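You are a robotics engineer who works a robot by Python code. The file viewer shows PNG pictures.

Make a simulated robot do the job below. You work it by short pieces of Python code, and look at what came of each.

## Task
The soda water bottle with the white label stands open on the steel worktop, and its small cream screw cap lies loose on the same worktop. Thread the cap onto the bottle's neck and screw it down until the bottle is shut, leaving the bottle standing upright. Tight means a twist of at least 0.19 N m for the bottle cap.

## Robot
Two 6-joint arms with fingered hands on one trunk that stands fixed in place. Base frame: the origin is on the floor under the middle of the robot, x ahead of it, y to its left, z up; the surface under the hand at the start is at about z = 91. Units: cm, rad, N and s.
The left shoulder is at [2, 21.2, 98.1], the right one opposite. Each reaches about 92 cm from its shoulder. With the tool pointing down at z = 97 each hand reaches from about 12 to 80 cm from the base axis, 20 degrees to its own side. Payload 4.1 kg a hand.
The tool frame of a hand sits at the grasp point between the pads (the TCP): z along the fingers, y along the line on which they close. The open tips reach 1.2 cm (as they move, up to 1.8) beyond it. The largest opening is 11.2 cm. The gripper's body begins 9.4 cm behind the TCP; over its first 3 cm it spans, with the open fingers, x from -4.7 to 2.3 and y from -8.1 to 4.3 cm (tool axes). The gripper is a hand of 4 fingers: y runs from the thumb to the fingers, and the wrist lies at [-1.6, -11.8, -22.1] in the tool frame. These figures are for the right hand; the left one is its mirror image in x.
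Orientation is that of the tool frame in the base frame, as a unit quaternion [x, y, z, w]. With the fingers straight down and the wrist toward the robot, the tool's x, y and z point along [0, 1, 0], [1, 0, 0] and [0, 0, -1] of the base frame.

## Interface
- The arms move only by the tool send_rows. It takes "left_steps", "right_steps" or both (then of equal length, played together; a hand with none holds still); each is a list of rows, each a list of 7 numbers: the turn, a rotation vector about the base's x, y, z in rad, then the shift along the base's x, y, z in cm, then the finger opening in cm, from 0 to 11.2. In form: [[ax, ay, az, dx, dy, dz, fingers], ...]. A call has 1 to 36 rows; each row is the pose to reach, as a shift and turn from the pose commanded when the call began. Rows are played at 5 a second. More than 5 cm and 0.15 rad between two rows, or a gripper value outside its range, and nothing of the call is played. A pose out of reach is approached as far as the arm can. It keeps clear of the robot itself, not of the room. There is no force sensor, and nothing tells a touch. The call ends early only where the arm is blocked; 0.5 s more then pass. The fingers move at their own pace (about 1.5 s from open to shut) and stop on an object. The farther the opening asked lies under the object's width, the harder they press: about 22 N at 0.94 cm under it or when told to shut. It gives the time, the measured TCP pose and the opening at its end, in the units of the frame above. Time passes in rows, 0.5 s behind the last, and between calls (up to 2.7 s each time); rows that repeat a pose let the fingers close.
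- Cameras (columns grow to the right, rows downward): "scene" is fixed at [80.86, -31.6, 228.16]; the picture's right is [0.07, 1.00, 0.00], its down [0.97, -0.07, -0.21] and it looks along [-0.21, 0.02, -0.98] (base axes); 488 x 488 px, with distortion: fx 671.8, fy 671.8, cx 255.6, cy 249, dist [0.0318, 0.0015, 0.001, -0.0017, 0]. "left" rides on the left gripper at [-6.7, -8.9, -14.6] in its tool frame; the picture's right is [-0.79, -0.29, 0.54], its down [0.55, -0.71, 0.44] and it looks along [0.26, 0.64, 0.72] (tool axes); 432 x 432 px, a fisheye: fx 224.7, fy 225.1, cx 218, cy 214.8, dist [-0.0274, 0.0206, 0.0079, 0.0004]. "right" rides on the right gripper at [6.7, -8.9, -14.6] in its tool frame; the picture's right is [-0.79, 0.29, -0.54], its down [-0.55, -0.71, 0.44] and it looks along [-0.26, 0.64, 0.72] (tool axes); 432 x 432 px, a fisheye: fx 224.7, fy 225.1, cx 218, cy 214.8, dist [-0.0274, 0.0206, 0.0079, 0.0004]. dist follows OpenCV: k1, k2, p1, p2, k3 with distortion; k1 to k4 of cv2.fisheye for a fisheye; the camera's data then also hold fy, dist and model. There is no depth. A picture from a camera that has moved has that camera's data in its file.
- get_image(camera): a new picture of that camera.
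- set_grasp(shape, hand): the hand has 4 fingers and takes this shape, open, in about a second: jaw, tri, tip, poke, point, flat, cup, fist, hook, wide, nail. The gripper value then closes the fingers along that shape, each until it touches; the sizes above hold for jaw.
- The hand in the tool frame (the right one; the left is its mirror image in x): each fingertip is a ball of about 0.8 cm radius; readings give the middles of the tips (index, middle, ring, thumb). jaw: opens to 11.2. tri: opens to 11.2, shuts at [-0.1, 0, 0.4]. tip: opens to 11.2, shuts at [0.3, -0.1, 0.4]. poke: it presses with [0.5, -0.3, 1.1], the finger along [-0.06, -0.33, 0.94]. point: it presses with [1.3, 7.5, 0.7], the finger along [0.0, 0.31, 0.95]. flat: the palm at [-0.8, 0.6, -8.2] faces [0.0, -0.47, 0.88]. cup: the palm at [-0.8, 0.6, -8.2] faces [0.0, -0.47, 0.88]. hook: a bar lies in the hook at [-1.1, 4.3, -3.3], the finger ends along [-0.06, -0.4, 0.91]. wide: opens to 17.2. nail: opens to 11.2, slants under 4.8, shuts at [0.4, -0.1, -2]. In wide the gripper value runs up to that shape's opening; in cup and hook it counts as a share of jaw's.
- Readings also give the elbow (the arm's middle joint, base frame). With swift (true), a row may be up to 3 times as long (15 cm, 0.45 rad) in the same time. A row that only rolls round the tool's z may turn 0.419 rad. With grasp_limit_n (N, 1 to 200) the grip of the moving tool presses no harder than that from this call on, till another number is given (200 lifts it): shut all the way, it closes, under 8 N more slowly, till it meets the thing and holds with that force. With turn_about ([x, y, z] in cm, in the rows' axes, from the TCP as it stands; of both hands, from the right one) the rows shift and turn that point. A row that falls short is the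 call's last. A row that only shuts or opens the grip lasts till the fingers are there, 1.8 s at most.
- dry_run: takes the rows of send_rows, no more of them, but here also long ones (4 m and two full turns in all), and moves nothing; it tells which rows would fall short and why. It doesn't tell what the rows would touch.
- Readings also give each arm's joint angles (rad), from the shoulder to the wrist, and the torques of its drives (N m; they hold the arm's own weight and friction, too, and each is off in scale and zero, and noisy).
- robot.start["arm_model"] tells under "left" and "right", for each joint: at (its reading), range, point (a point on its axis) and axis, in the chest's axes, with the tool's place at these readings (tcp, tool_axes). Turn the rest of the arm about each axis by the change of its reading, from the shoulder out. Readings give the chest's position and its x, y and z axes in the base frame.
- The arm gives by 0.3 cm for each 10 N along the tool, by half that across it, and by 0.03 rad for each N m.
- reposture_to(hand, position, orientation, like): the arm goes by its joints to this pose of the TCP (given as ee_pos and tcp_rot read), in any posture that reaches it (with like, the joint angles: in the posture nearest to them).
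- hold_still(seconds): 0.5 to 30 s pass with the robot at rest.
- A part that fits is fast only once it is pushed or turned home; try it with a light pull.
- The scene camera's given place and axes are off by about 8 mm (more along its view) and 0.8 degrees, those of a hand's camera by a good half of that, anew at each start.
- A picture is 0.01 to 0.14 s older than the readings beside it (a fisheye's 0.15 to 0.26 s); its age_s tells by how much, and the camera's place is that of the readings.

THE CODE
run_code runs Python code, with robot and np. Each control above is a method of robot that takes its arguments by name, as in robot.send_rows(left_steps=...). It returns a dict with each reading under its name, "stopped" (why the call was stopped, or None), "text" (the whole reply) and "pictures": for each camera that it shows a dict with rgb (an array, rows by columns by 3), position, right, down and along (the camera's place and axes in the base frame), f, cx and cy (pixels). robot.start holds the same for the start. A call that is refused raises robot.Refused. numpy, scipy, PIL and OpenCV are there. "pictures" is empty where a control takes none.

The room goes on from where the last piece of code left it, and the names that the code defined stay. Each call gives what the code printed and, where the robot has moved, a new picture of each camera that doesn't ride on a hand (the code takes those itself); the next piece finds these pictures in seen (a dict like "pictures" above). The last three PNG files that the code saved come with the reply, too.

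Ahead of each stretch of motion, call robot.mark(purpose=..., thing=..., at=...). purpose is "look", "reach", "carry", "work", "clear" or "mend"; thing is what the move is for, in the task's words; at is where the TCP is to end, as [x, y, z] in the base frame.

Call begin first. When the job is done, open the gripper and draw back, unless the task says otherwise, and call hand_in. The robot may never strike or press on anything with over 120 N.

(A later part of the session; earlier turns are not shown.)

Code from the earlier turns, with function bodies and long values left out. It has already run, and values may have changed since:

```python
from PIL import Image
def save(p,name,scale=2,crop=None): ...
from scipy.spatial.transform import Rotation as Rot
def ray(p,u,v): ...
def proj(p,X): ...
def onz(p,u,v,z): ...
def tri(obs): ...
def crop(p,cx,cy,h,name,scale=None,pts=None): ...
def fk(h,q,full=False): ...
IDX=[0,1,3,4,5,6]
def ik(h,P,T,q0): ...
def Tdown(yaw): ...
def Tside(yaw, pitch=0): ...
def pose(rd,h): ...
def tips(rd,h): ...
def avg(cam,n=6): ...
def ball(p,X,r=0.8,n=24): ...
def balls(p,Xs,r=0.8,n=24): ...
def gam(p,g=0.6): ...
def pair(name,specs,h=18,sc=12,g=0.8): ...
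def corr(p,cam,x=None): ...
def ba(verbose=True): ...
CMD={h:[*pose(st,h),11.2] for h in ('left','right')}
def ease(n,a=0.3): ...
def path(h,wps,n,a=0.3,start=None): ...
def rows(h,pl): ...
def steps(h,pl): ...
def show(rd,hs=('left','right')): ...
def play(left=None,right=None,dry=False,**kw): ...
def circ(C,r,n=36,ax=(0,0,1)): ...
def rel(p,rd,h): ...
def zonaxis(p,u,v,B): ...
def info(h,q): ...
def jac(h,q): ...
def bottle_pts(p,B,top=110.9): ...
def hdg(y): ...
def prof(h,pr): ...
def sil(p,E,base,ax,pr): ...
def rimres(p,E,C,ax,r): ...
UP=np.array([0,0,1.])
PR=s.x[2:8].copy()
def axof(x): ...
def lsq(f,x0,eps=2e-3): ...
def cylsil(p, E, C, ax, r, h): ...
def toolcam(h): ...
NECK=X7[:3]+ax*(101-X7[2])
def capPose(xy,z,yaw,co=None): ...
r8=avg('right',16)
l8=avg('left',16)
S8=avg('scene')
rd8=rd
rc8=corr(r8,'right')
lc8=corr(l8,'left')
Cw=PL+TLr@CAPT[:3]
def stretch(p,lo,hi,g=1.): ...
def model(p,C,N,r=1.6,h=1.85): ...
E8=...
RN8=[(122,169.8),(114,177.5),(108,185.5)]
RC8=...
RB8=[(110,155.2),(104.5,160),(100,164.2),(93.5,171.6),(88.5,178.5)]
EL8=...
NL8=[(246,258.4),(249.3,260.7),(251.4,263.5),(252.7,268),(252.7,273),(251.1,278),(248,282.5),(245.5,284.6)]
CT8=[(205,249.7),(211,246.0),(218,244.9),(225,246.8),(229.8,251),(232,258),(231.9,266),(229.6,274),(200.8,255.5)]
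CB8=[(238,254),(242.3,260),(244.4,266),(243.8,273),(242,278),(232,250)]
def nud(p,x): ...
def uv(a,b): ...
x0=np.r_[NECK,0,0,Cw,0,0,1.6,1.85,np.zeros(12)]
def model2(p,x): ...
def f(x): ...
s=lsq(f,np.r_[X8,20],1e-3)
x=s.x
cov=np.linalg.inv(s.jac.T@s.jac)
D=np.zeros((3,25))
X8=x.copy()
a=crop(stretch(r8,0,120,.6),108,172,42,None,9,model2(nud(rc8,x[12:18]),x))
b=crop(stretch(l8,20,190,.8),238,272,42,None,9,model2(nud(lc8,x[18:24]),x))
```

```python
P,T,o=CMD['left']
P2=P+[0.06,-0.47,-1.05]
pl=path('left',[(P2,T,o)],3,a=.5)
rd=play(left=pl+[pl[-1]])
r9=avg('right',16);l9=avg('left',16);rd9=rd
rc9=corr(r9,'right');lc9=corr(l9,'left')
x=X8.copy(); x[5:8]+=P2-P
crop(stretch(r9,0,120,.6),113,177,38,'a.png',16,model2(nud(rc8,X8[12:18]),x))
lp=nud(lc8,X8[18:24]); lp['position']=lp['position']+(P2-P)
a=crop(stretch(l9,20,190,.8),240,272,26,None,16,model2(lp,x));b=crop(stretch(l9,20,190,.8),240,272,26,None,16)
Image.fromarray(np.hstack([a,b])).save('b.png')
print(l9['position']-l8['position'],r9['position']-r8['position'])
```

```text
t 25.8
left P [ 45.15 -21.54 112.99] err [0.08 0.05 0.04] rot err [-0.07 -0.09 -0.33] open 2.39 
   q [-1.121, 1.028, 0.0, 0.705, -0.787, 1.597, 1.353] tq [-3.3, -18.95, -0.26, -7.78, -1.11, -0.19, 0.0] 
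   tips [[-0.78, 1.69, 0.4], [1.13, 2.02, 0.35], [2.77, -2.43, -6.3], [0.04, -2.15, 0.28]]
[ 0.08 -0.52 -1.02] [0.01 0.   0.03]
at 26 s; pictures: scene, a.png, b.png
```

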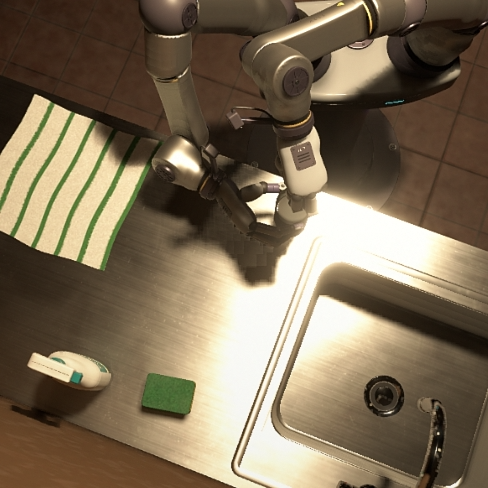

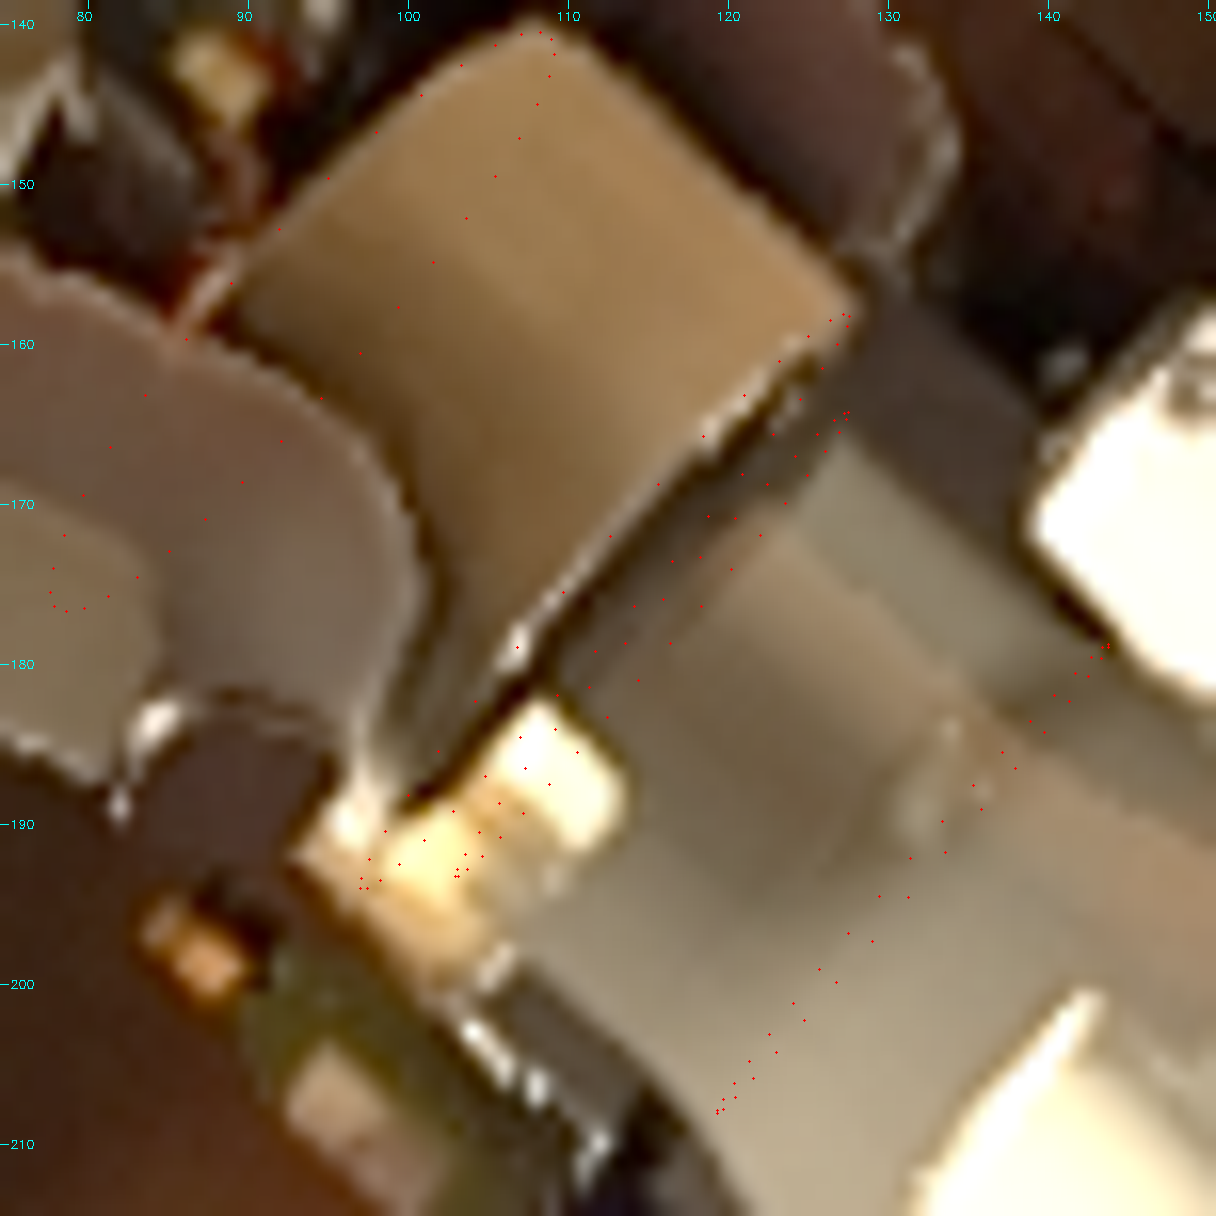

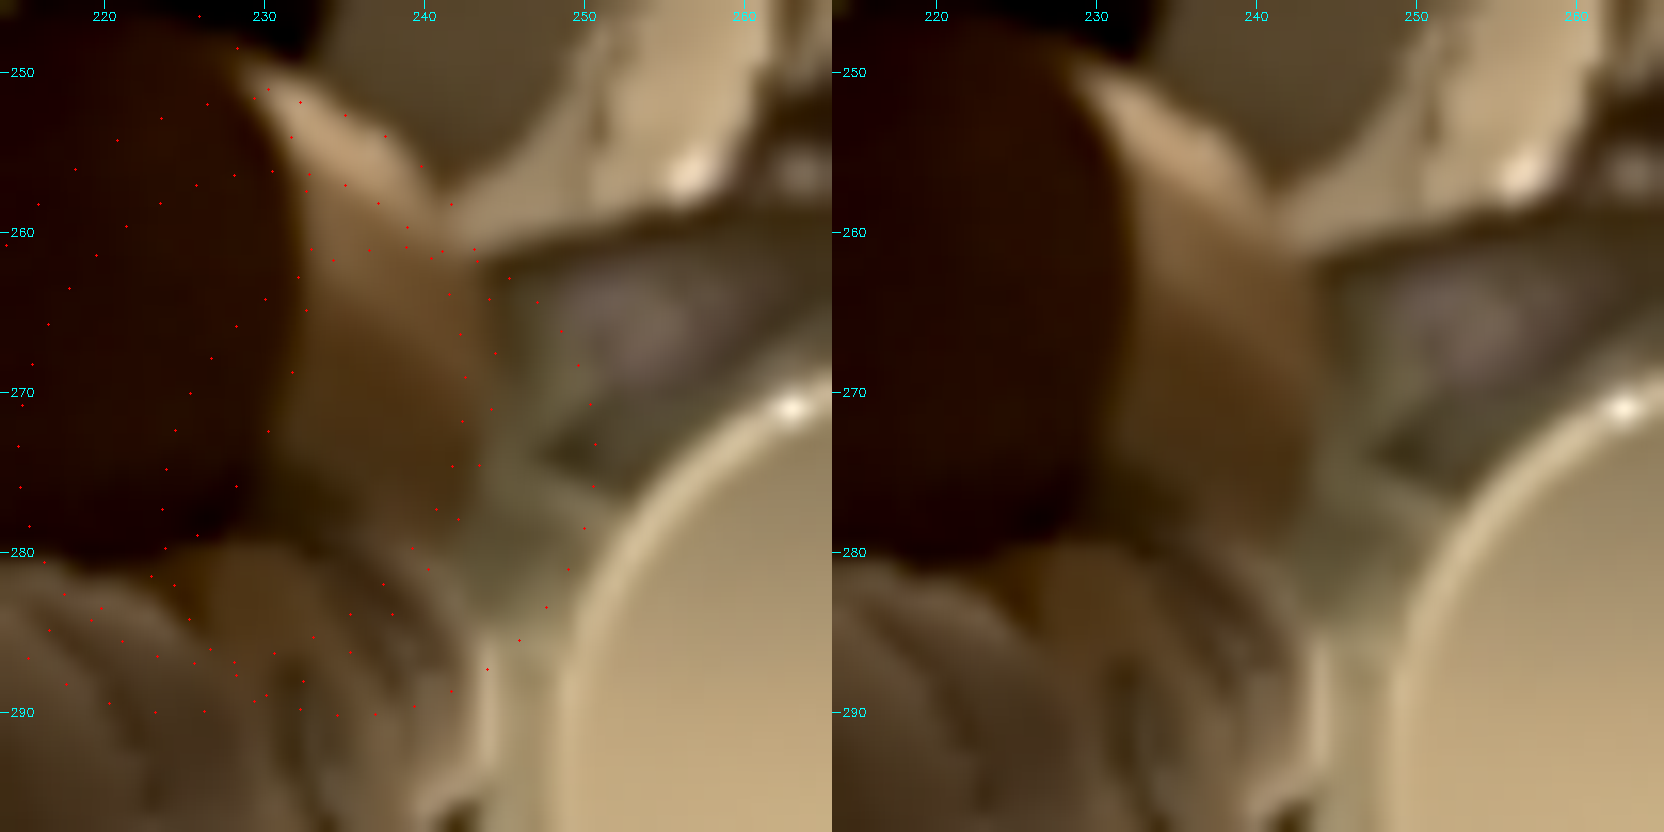

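```python
def jt(rd,h): return np.array(rd[h+'_joint torques'])[IDX]
def wrench(rd,ref,h):
    J=jac(h,np.array(rd[h+'_joint angles'])); return np.linalg.solve(J.T,-(jt(rd,h)-jt(ref,h)))
P,T,o=CMD['left']
P2=P+[-0.05,0.05,-0.85]
pl=path('left',[(P2,T,o)],4,a=.4)
rd=play(left=pl+[pl[-1]]); show(rd,['right'])
print('ext wrench L',wrench(rd,rd9,'left'),'R',wrench(rd,rd9,'right'))
r10=avg('right',16);l10=avg('left',16);rd10=rd
def ovl(r,l,name='a.png'):
    x=X8.copy(); x[5:8]+=CMD['left'][0]-PL8
    a=crop(stretch(r,0,120,.6),118,180,38,None,11,model2(nud(rc8,X8[12:18]),x))
    b=crop(stretch(l,10,190,.7),228,268,38,None,11)
    Image.fromarray(np.hstack([a,b])).save(name)
PL8=P-np.array([0.06,-0.47,-1.05])
ovl(r10,l10);print(l10['position']-l9['position'],r10['position']-r9['position'])
```

```text
t 26.9
left P [ 45.12 -21.48 112.52] err [0.1  0.06 0.42] rot err [-0.11 -0.34  0.15] open 2.41 
   q [-1.122, 1.004, 0.0, 0.775, -0.794, 1.567, 1.395] tq [-2.27, -14.99, -0.25, -4.07, -0.32, 0.34, -0.06] 
   tips [[-0.78, 1.69, 0.4], [1.04, 1.85, 0.25], [2.77, -2.43, -6.3], [0.02, -2.14, 0.36]]
right P [ 44.89 -20.5  101.03] err [-0.1   0.1   0.31] rot err [0.17 0.13 0.06] open 5.54 
   q [0.545, 0.36, 0.0, 2.354, -1.632, -1.147, 1.707] tq [-2.18, -11.53, 0.36, -4.04, 0.38, -0.49, -0.15] 
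   tips [[0.93, 3.67, 0.46], [-1.15, 3.68, 0.28], [-3.23, 3.58, 0.03], [0.05, -3.73, 0.37]]
ext wrench L [ 11.07 -15.82  19.69   2.74   4.54   1.83] R [-0.96  0.23 -0.23  0.07 -0.03 -0.12]
[-0.13  0.07 -0.52] [-0.01  0.01  0.  ]
at 27 s; pictures: scene, a.png
```

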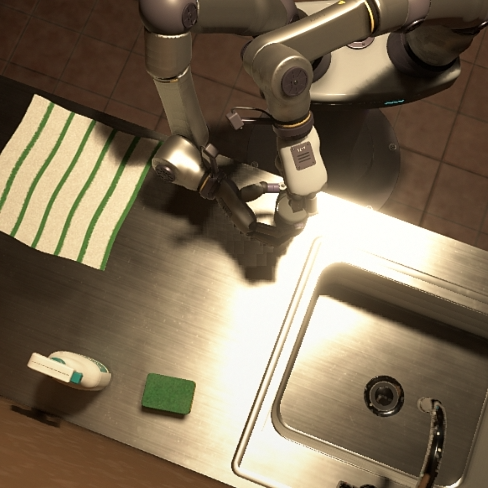

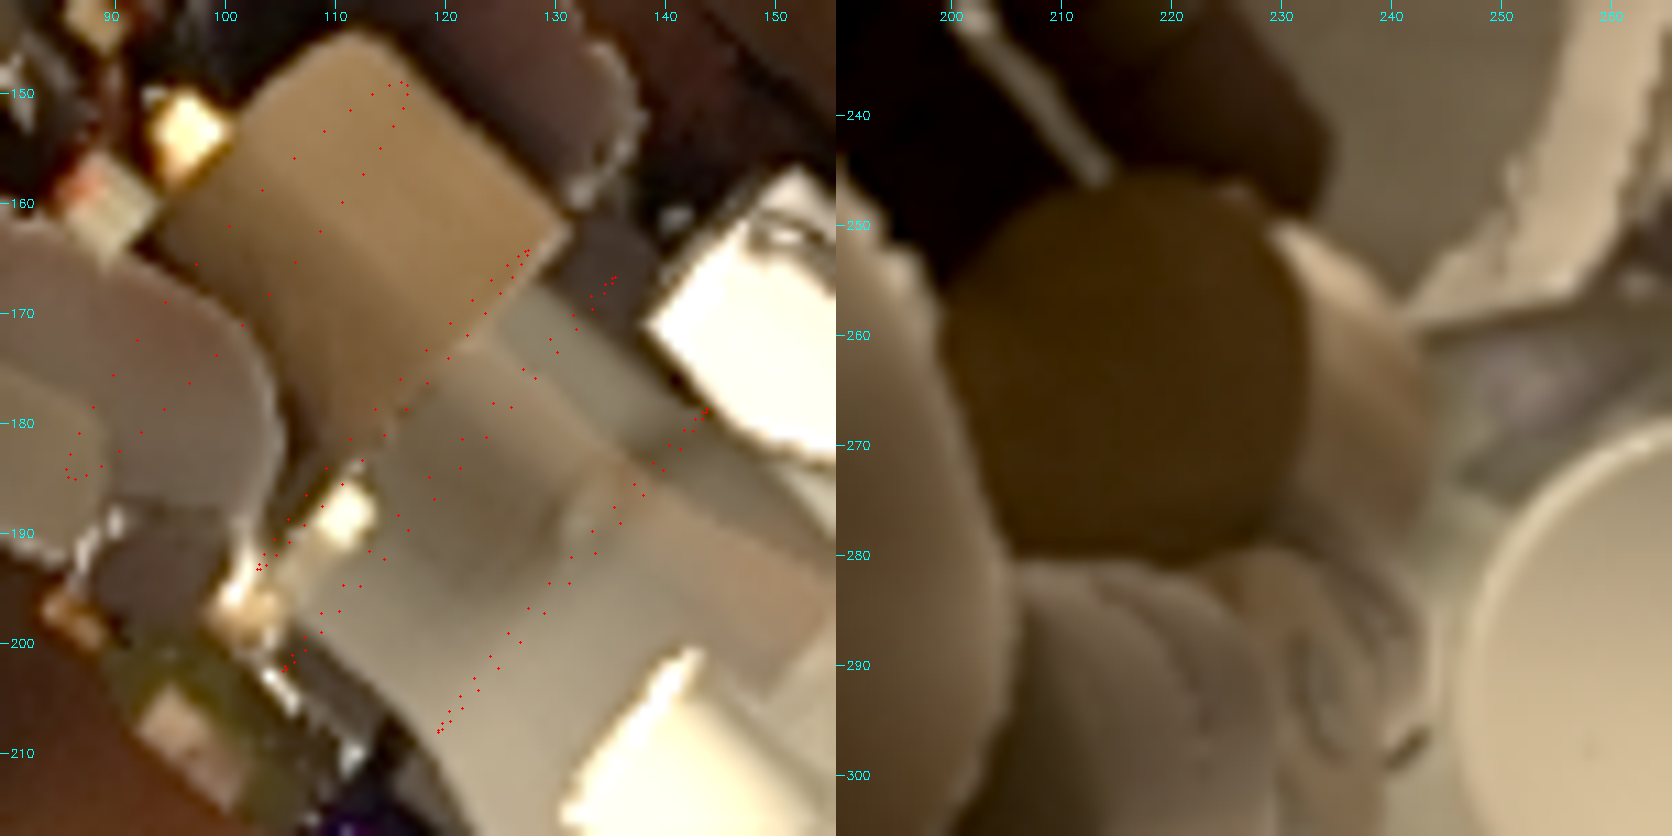

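```python
r10=avg('right',30);l10=avg('left',30)
crop(stretch(r10,0,140,.6),116,178,36,'a.png',19)
a=crop(gam(l9,.8),272,285,42,None,10);b=crop(gam(l10,.8),272,285,42,None,10)
Image.fromarray(np.hstack([a,b])).save('b.png')
for rd_ in (rd8,rd9,rd10): print(fk('left',np.array(rd_['left_joint angles']))[0],rd_['left_ee_pos'])
```

```text
[ 44.98 -21.1  114.01] [44.98, -21.06, 114.13]
[ 45.06 -21.69 112.98] [45.15, -21.54, 112.99]
[ 45.02 -21.59 112.53] [45.12, -21.48, 112.52]
at 27 s; pictures: a.png, b.png
```

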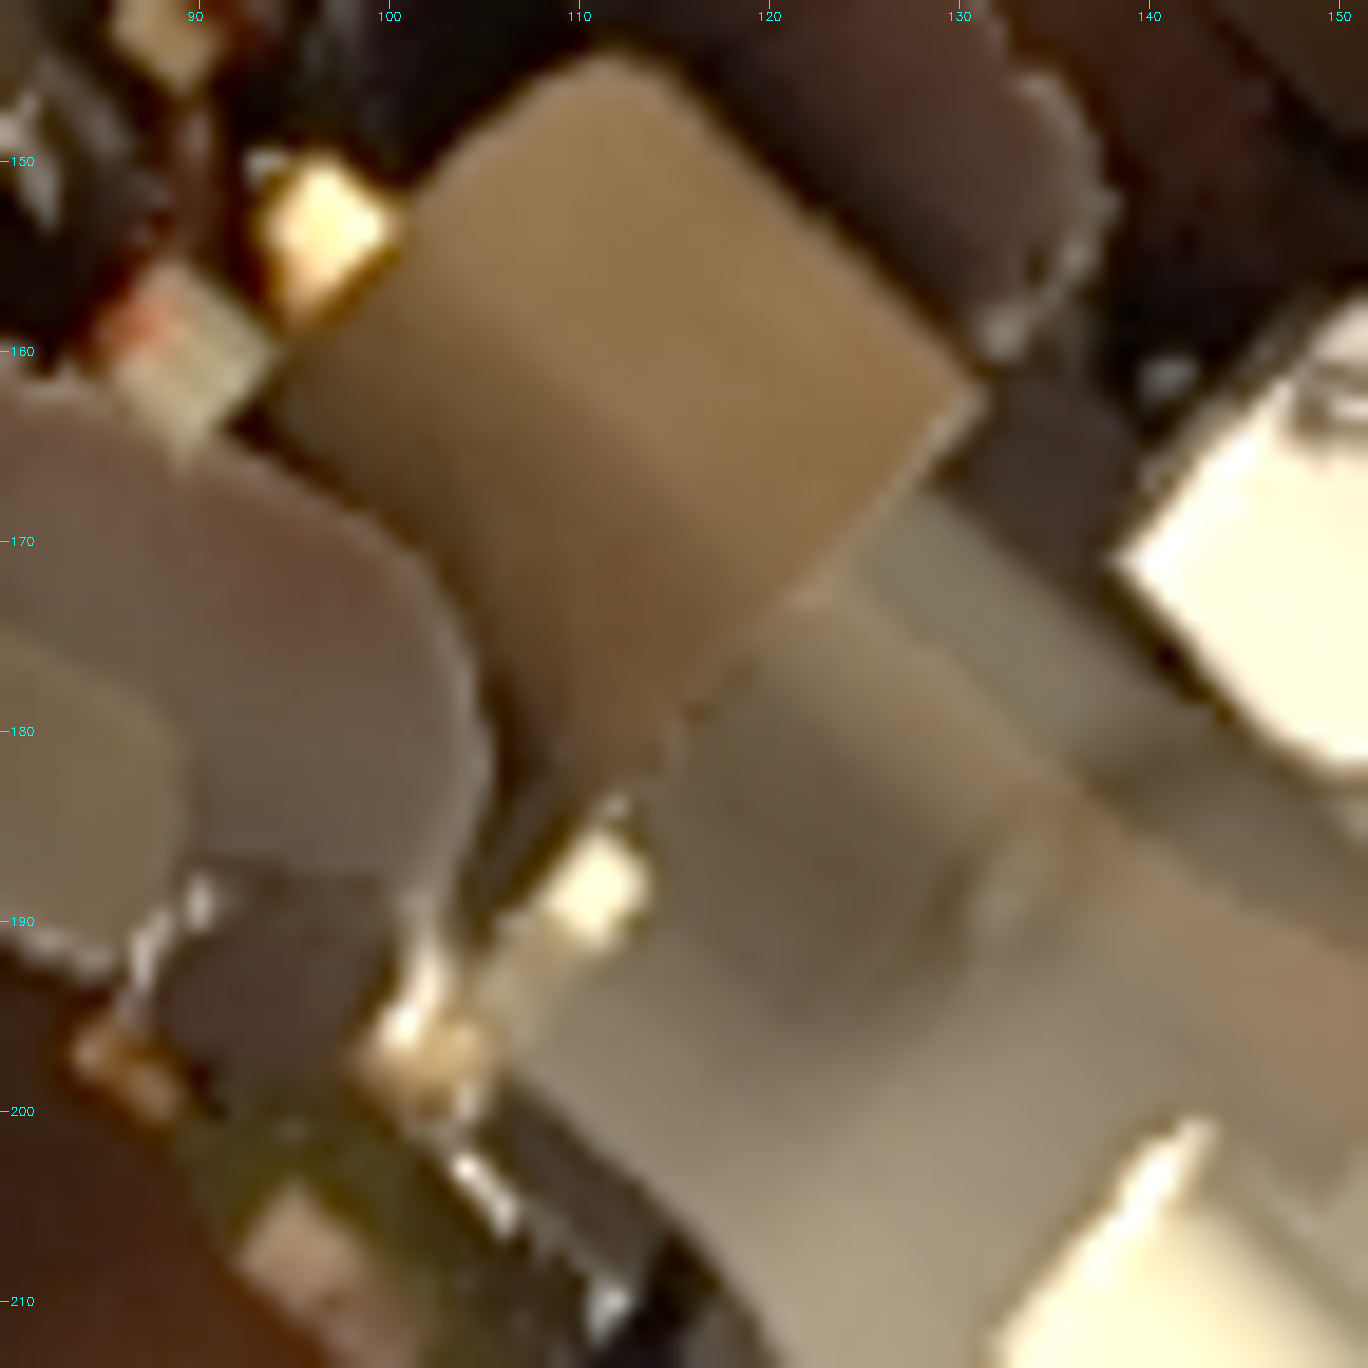

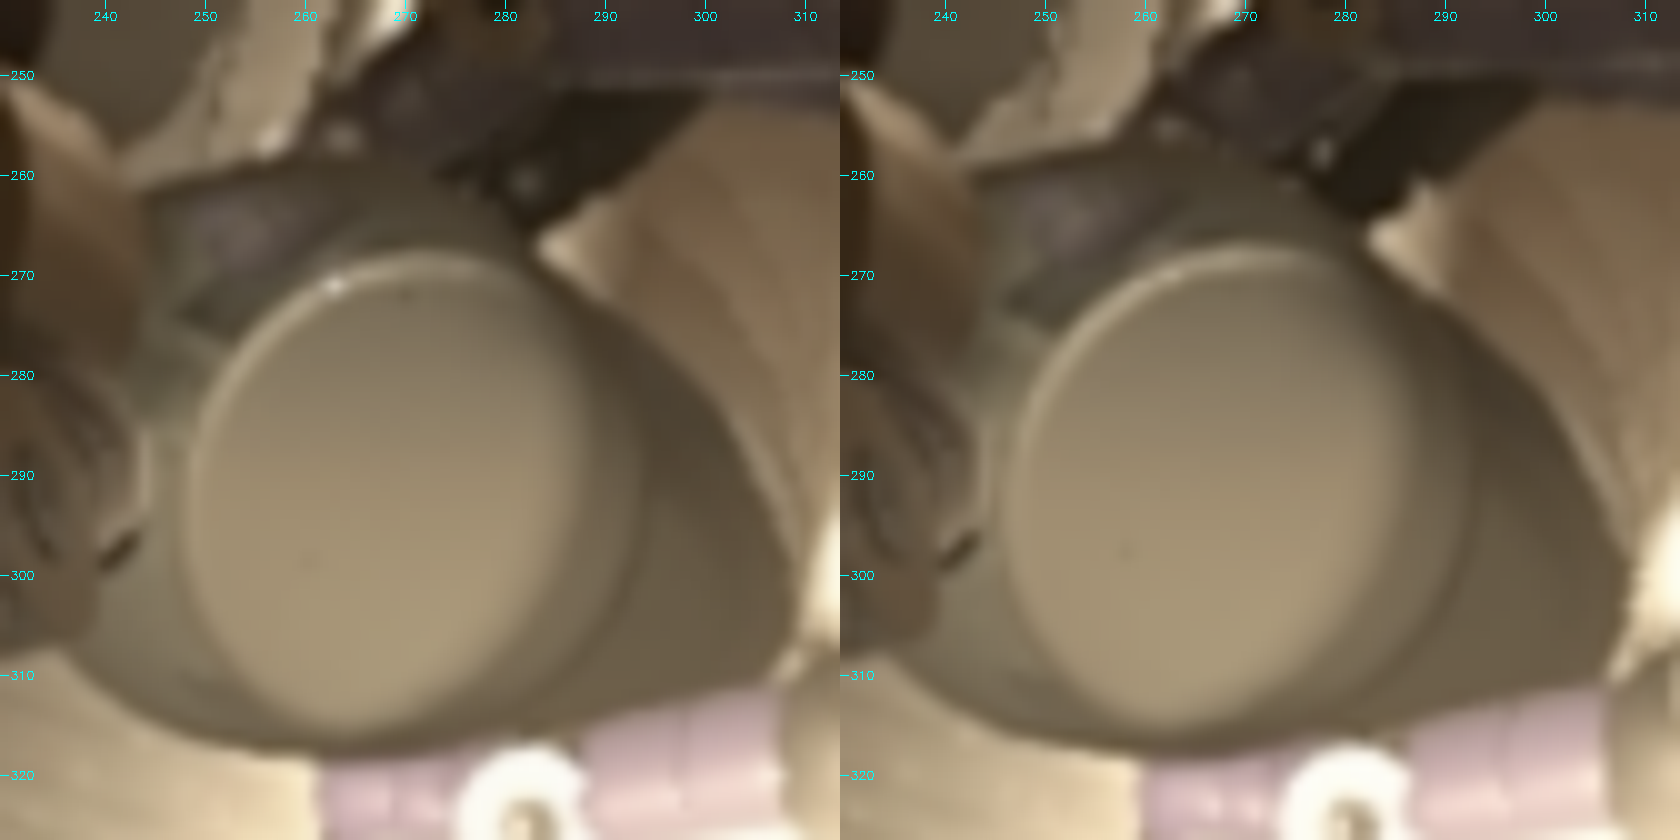

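```python
crop(gam(r10,.5),165,235,70,'a.png',10,E8)
a=crop(gam(r10,.7),270,310,40,None,10,E8);b=crop(stretch(l10,10,190,.7),225,266,25,None,16,CT8+CB8)
Image.fromarray(np.hstack([a,b])).save('b.png')
crop(gam(l10,.8),270,285,42,'c.png',15)
```

```text
at 27 s; pictures: a.png, b.png, c.png
```

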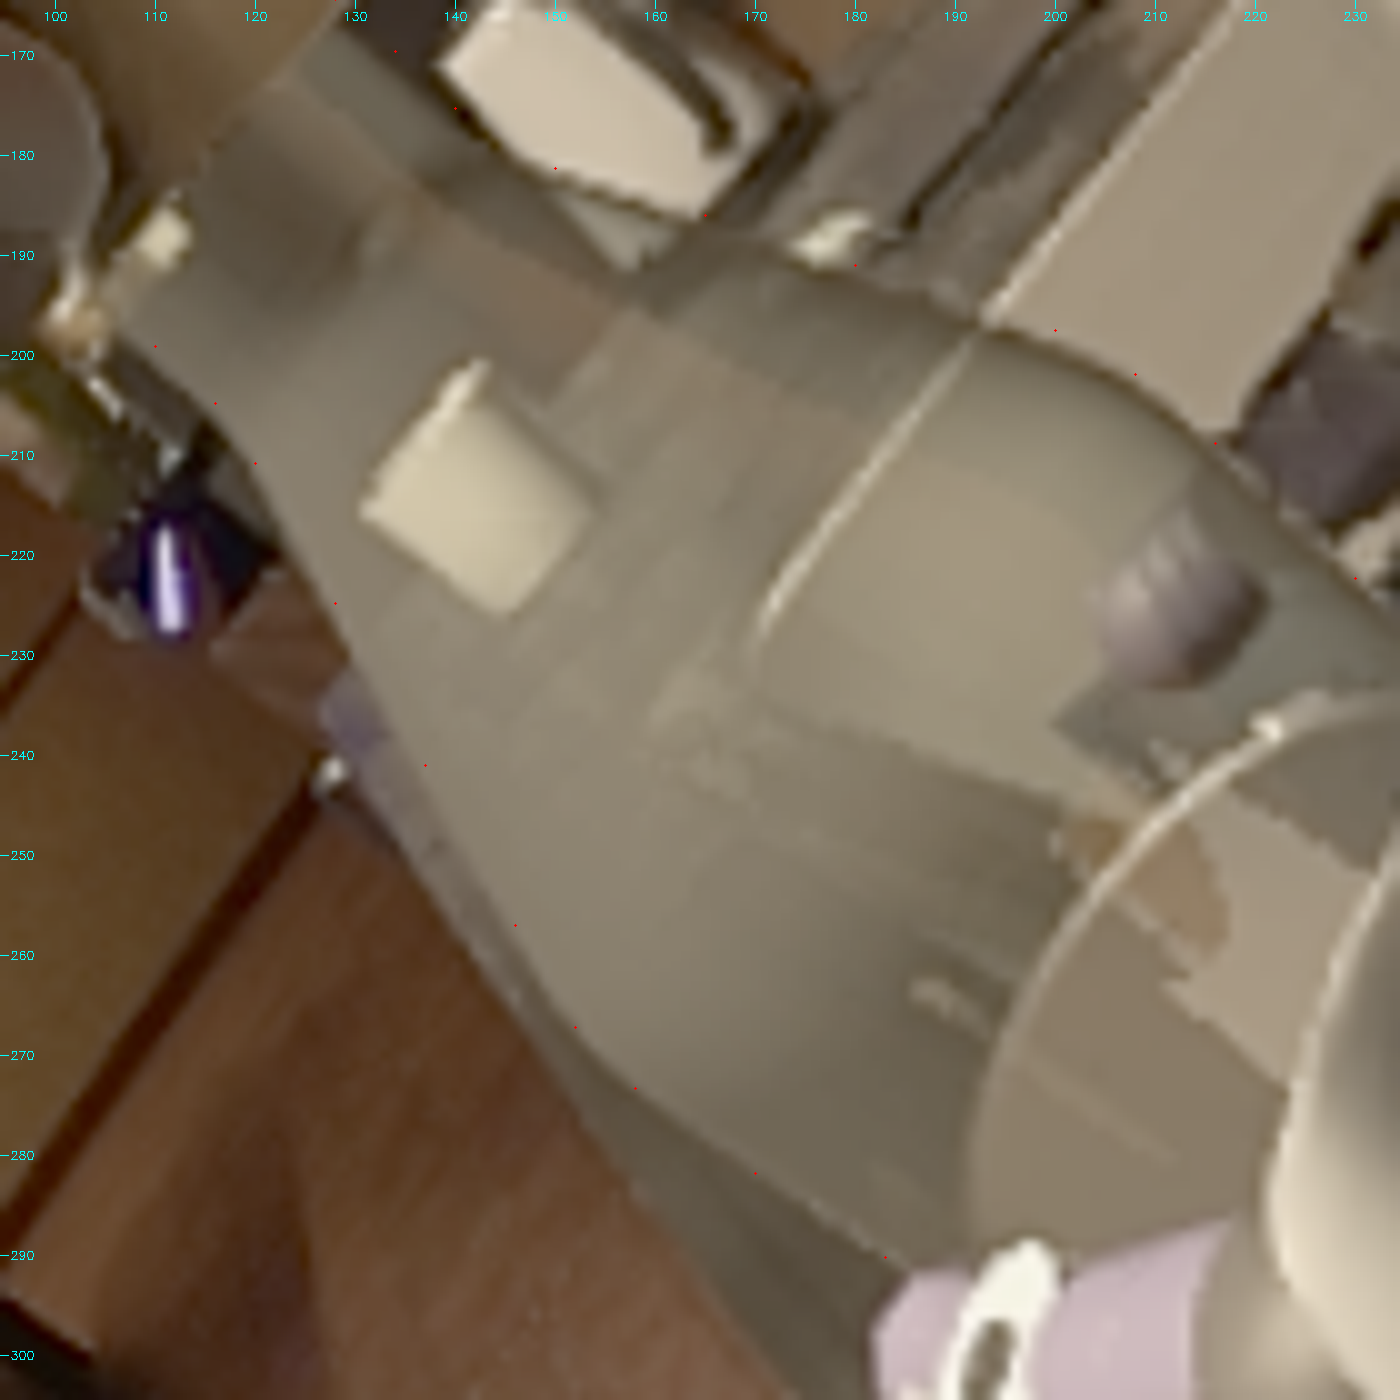

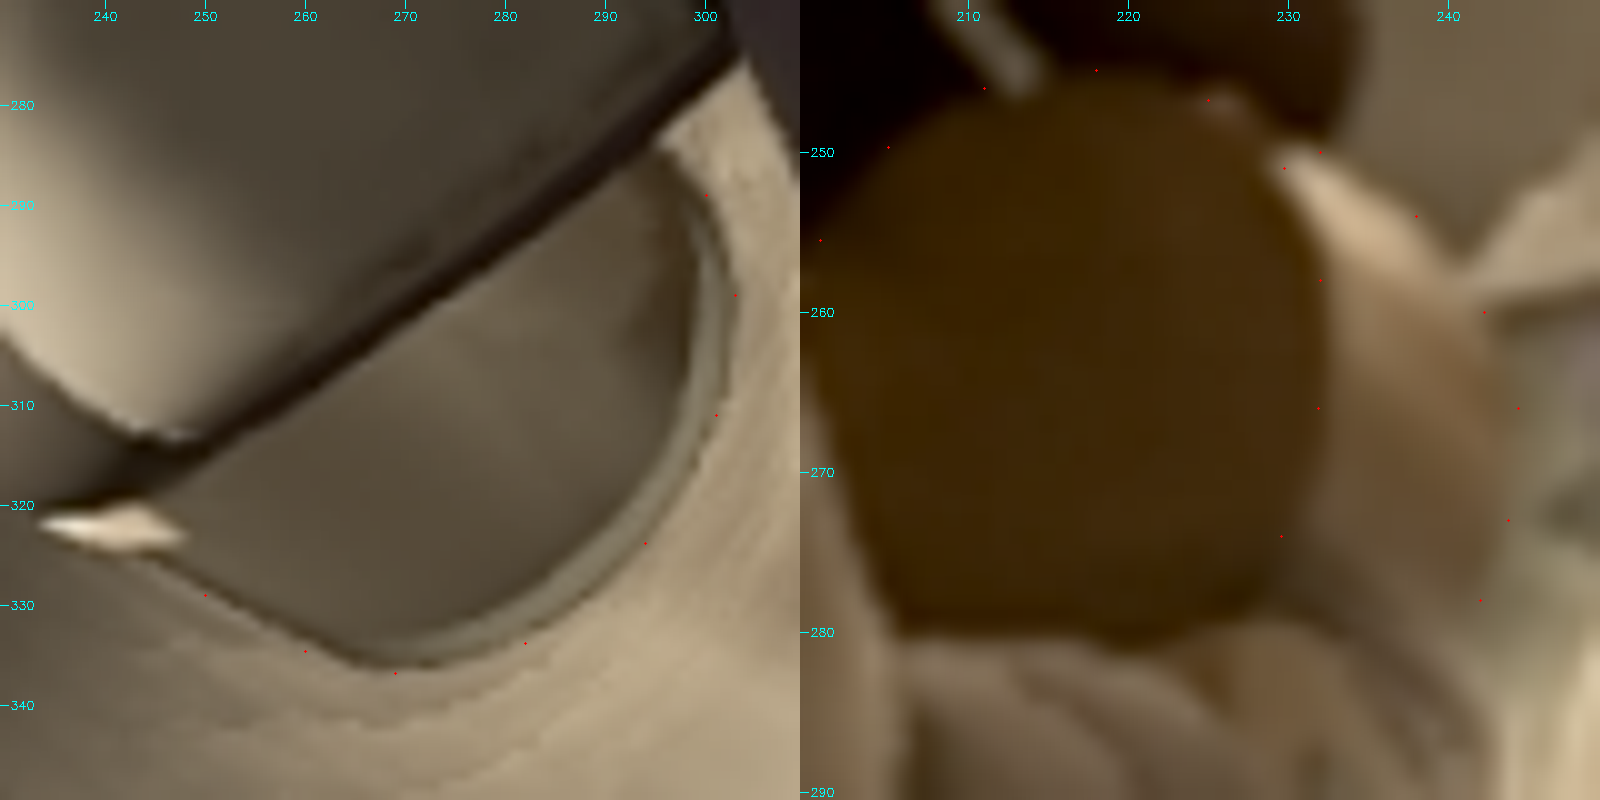

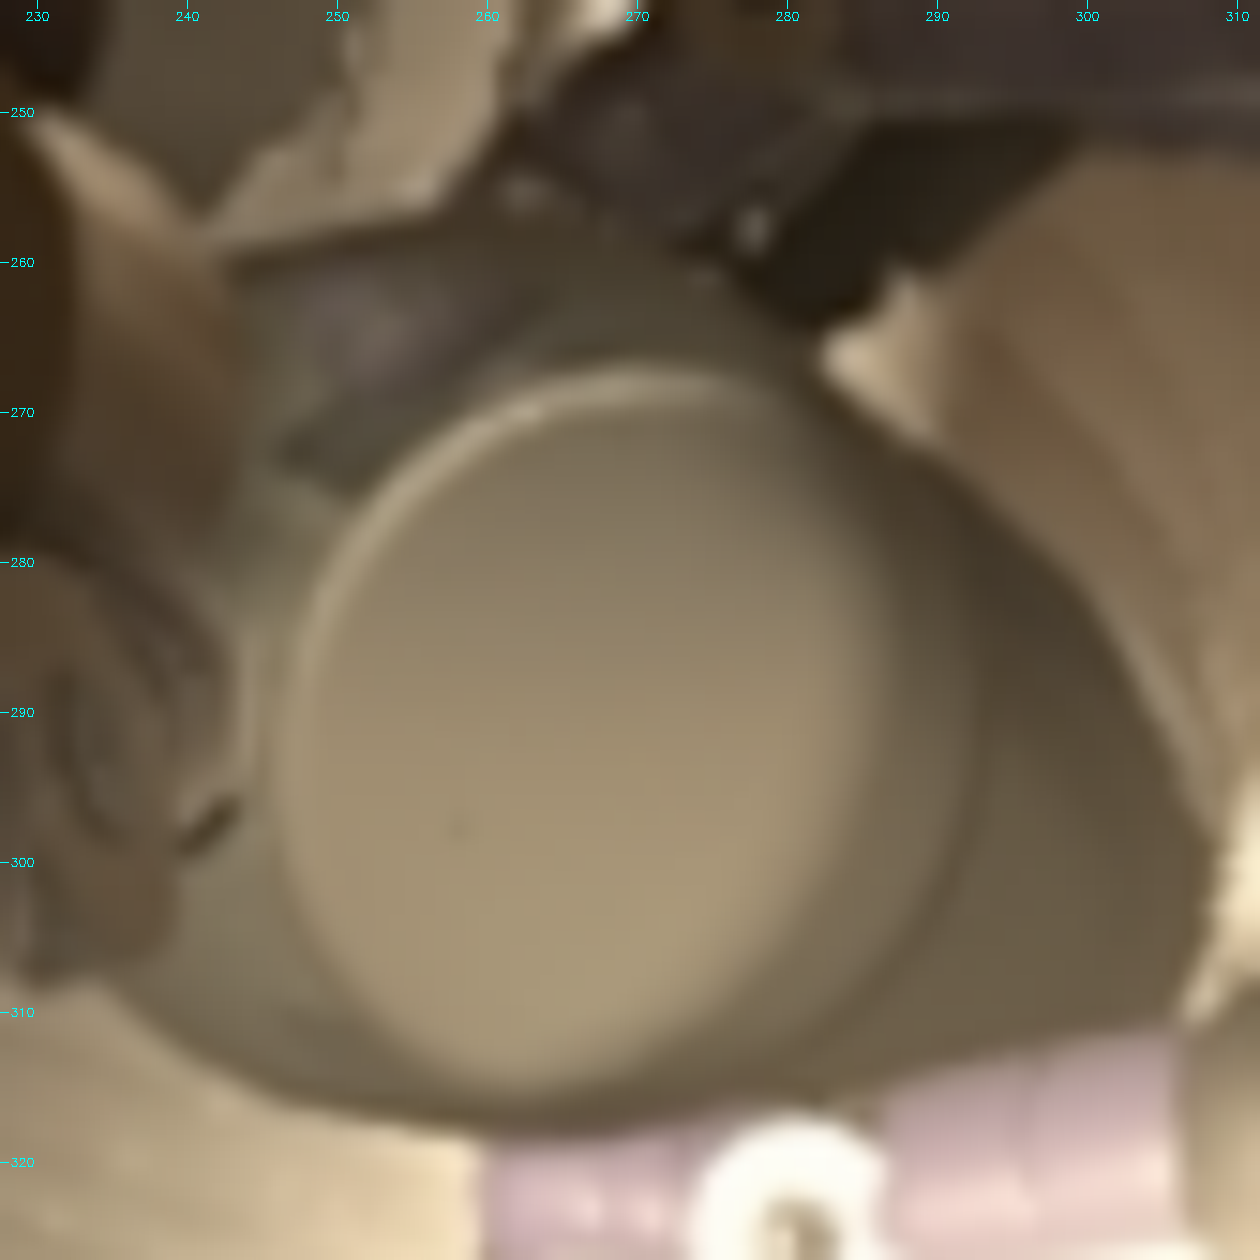

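```python
E10=[(129,167.5),(134,171.4),(139,175.7),(150,182.1),(165,186.9),(180,191.8),(200,198.2),(208,202.4),(216,209.2),(230,222.6),(110,200.8),(116,206.1),(120,212),(128,226),(137,242),(146,258),(152,268),(158,274),(170,282.2),(183,290.4),(250,328.7),(260,334.3),(269,336.6),(282,333.7),(294,323.8),(301.3,311),(303.3,299),(300.6,289)]
RC10=[(111.7,144),(107,146.3),(101,151.8),(95,159),(116,146.2),(123,153.5),(130,160.8),(131.4,162.7),(128,166.7),(122,173),(115,180),(109,186),(105.5,190.3)]
EL10=[(235,309.3),(240,313),(246,316),(255,318),(264,318.7),(275,316.8),(286,314.7),(306,310),(308.3,303),(306.5,294),(302,284),(296,277),(289,271.8),(283,267.8),(245,258.8),(255,256.9)]
CT10=[(205,249.9),(211,246.1),(218,244.8),(225,246.8),(229.8,251),(232.3,258),(232.3,266),(230,274),(200.8,255.7)]
CB10=[(238,253.8),(242.3,260),(244.3,266),(243.8,273),(242,278),(232,249.8)]
rc10=corr(r10,'right');lc10=corr(l10,'left')
def res8(x):
    N=x[:3];ab=uv(x[3],x[4]);C=x[5:8];ac=uv(x[8],x[9]);r,h=x[10],x[11]
    pr=nud(rc8,x[12:18]);pl=nud(lc8,x[18:24]); P2=PR.copy();P2[4]=x[24]; b=N-ab*x[24]
    return np.r_[sil(pr,E8,b,ab,P2),2*sil(pr,RN8[:2]+[(126.5,165.3)],b,ab,P2),cylsil(pr,RC8,C,ac,r,h),rimres(pr,RB8,C,ac,r),
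      sil(pl,EL8,b,ab,P2)*.7,rimres(pl,NL8,N,ab,1.35),rimres(pl,CT8,C+ac*h,ac,r-.04),cylsil(pl,CB8,C,ac,r,h),
      x[12:15]/.3,x[15:18]/.007,x[18:21]/.3,x[21:24]/.007,x[8:10]/.04,(x[24]-20)/.2]
def res10(y,x):
    N=y[:3];ab=uv(y[3],y[4]);C=y[5:8];ac=uv(y[8],y[9]);r,h=x[10],x[11]
    pr=nud(rc8,x[12:18]);pl=nud(nud(lc10,x[18:24]),y[10:16]); P2=PR.copy();P2[4]=x[24]; b=N-ab*x[24]
    return np.r_[sil(pr,E10,b,ab,P2),cylsil(pr,RC10,C,ac,r,h),sil(pl,EL10,b,ab,P2)*.7,rimres(pl,CT10,C+ac*h,ac,r-.04),cylsil(pl,CB10,C,ac,r,h),
      y[10:13]/.2,y[13:16]/.005,y[8:10]/.06,(N[2]-x[2]+.02)/.03]
s=lsq(lambda y:res10(y,X8),np.r_[X8[:5],X8[5:8]+[.06,-.47,-1.45],0,0,np.zeros(6)],1e-3);y=s.x;cov=np.linalg.inv(s.jac.T@s.jac)
print('N',y[:3],np.degrees(y[3:5]),'C',y[5:8],np.degrees(y[8:10]),y[10:13],np.degrees(y[13:16]));print(s.fun)
D=np.zeros((3,16));D[:,:3]=-np.eye(3);D[:,5:8]=np.eye(3);print('C-N',D@y,'sd',np.sqrt(np.diag(D@cov@D.T)))
v=(y[:3]-rc8['position']);v[2]=0;v/=np.linalg.norm(v);rt=np.cross(v,UP);print('away',v,(D@y)@v,'right',rt,(D@y)@rt)
Y10=y.copy()
```

```text
N [ 44.84 -21.1  111.05] [-0.74 -0.69] C [ 44.96 -21.09 111.02] [ 0.5  -2.78] [ 0.17 -0.09 -0.02] [ 0.02  0.06 -0.06]
[-0.19  0.25  0.26 -0.22  0.01  0.11  0.74  0.43 -0.28 -0.7  -0.46 -0.57
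 -0.02 -0.31 -0.49 -0.13  0.72  0.67  0.23 -0.   -0.36  0.06  0.13  0.3
 -0.02 -0.16 -0.02  0.01 -0.32  0.19 -0.04 -0.68  0.06 -0.17 -0.43  0.42
  0.41  0.11 -0.42 -0.88 -0.61  1.02  0.85  0.84  0.74  0.62 -1.29 -3.19
  1.14  0.63 -0.8  -0.47  0.49  0.13 -0.42 -0.13 -0.41  0.09  0.08 -0.16
 -0.34 -0.29 -0.66 -0.53  0.21 -0.61  1.16  0.18  0.22 -0.03 -0.13  0.78
  0.86 -0.43 -0.08  0.07  0.2  -0.2   0.15 -0.81  0.06]
C-N [ 0.12  0.   -0.03] sd [0.1  0.15 0.04]
away [0.52 0.85 0.  ] 0.06615481191833365 right [ 0.85 -0.52  0.  ] 0.10470079585594223
at 27 s; pictures: none, as the robot has not moved
```

```python
robot.mark(purpose='mend',thing='screw cap',at=[45.0,-21.4,111.5])
P,T,o=CMD['left']
P2=P+[0.0,0.15,0.7]
pl=path('left',[(P2,T,o)],3,a=.5)
rd=play(left=pl+[pl[-1]]); show(rd,['right'])
r11=avg('right',30);l11=avg('left',30);rd11=rd
crop(stretch(r11,0,140,.6),116,178,36,'a.png',19)
crop(gam(l11,.7),255,280,58,'b.png',11)
print(l11['position']-l9['position'],fk('left',np.array(rd['left_joint angles']))[0])
```

```text
t 27.8
left P [ 44.98 -21.21 112.75] err [-0.04  0.18 -0.05] rot err [ 0.09 -0.07  0.15] open 2.39 
   q [-1.119, 1.007, 0.0, 0.756, -0.791, 1.581, 1.379] tq [-3.17, -18.07, -0.24, -8.13, -1.07, -0.12, -0.02] 
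   tips [[-0.78, 1.69, 0.4], [1.12, 2.01, 0.29], [2.77, -2.43, -6.3], [-0.13, -2.03, 0.3]]
right P [ 44.89 -20.51 101.03] err [-0.1   0.09  0.31] rot err [0.17 0.13 0.06] open 5.54 
   q [0.545, 0.36, 0.0, 2.354, -1.632, -1.147, 1.707] tq [-2.35, -11.45, 0.19, -3.87, 0.29, -0.47, -0.17] 
   tips [[0.93, 3.67, 0.46], [-1.15, 3.68, 0.28], [-3.23, 3.58, 0.03], [0.14, -3.75, 0.37]]
[-0.03  0.23 -0.13] [ 45.07 -21.31 112.77]
at 28 s; pictures: scene, a.png, b.png
```

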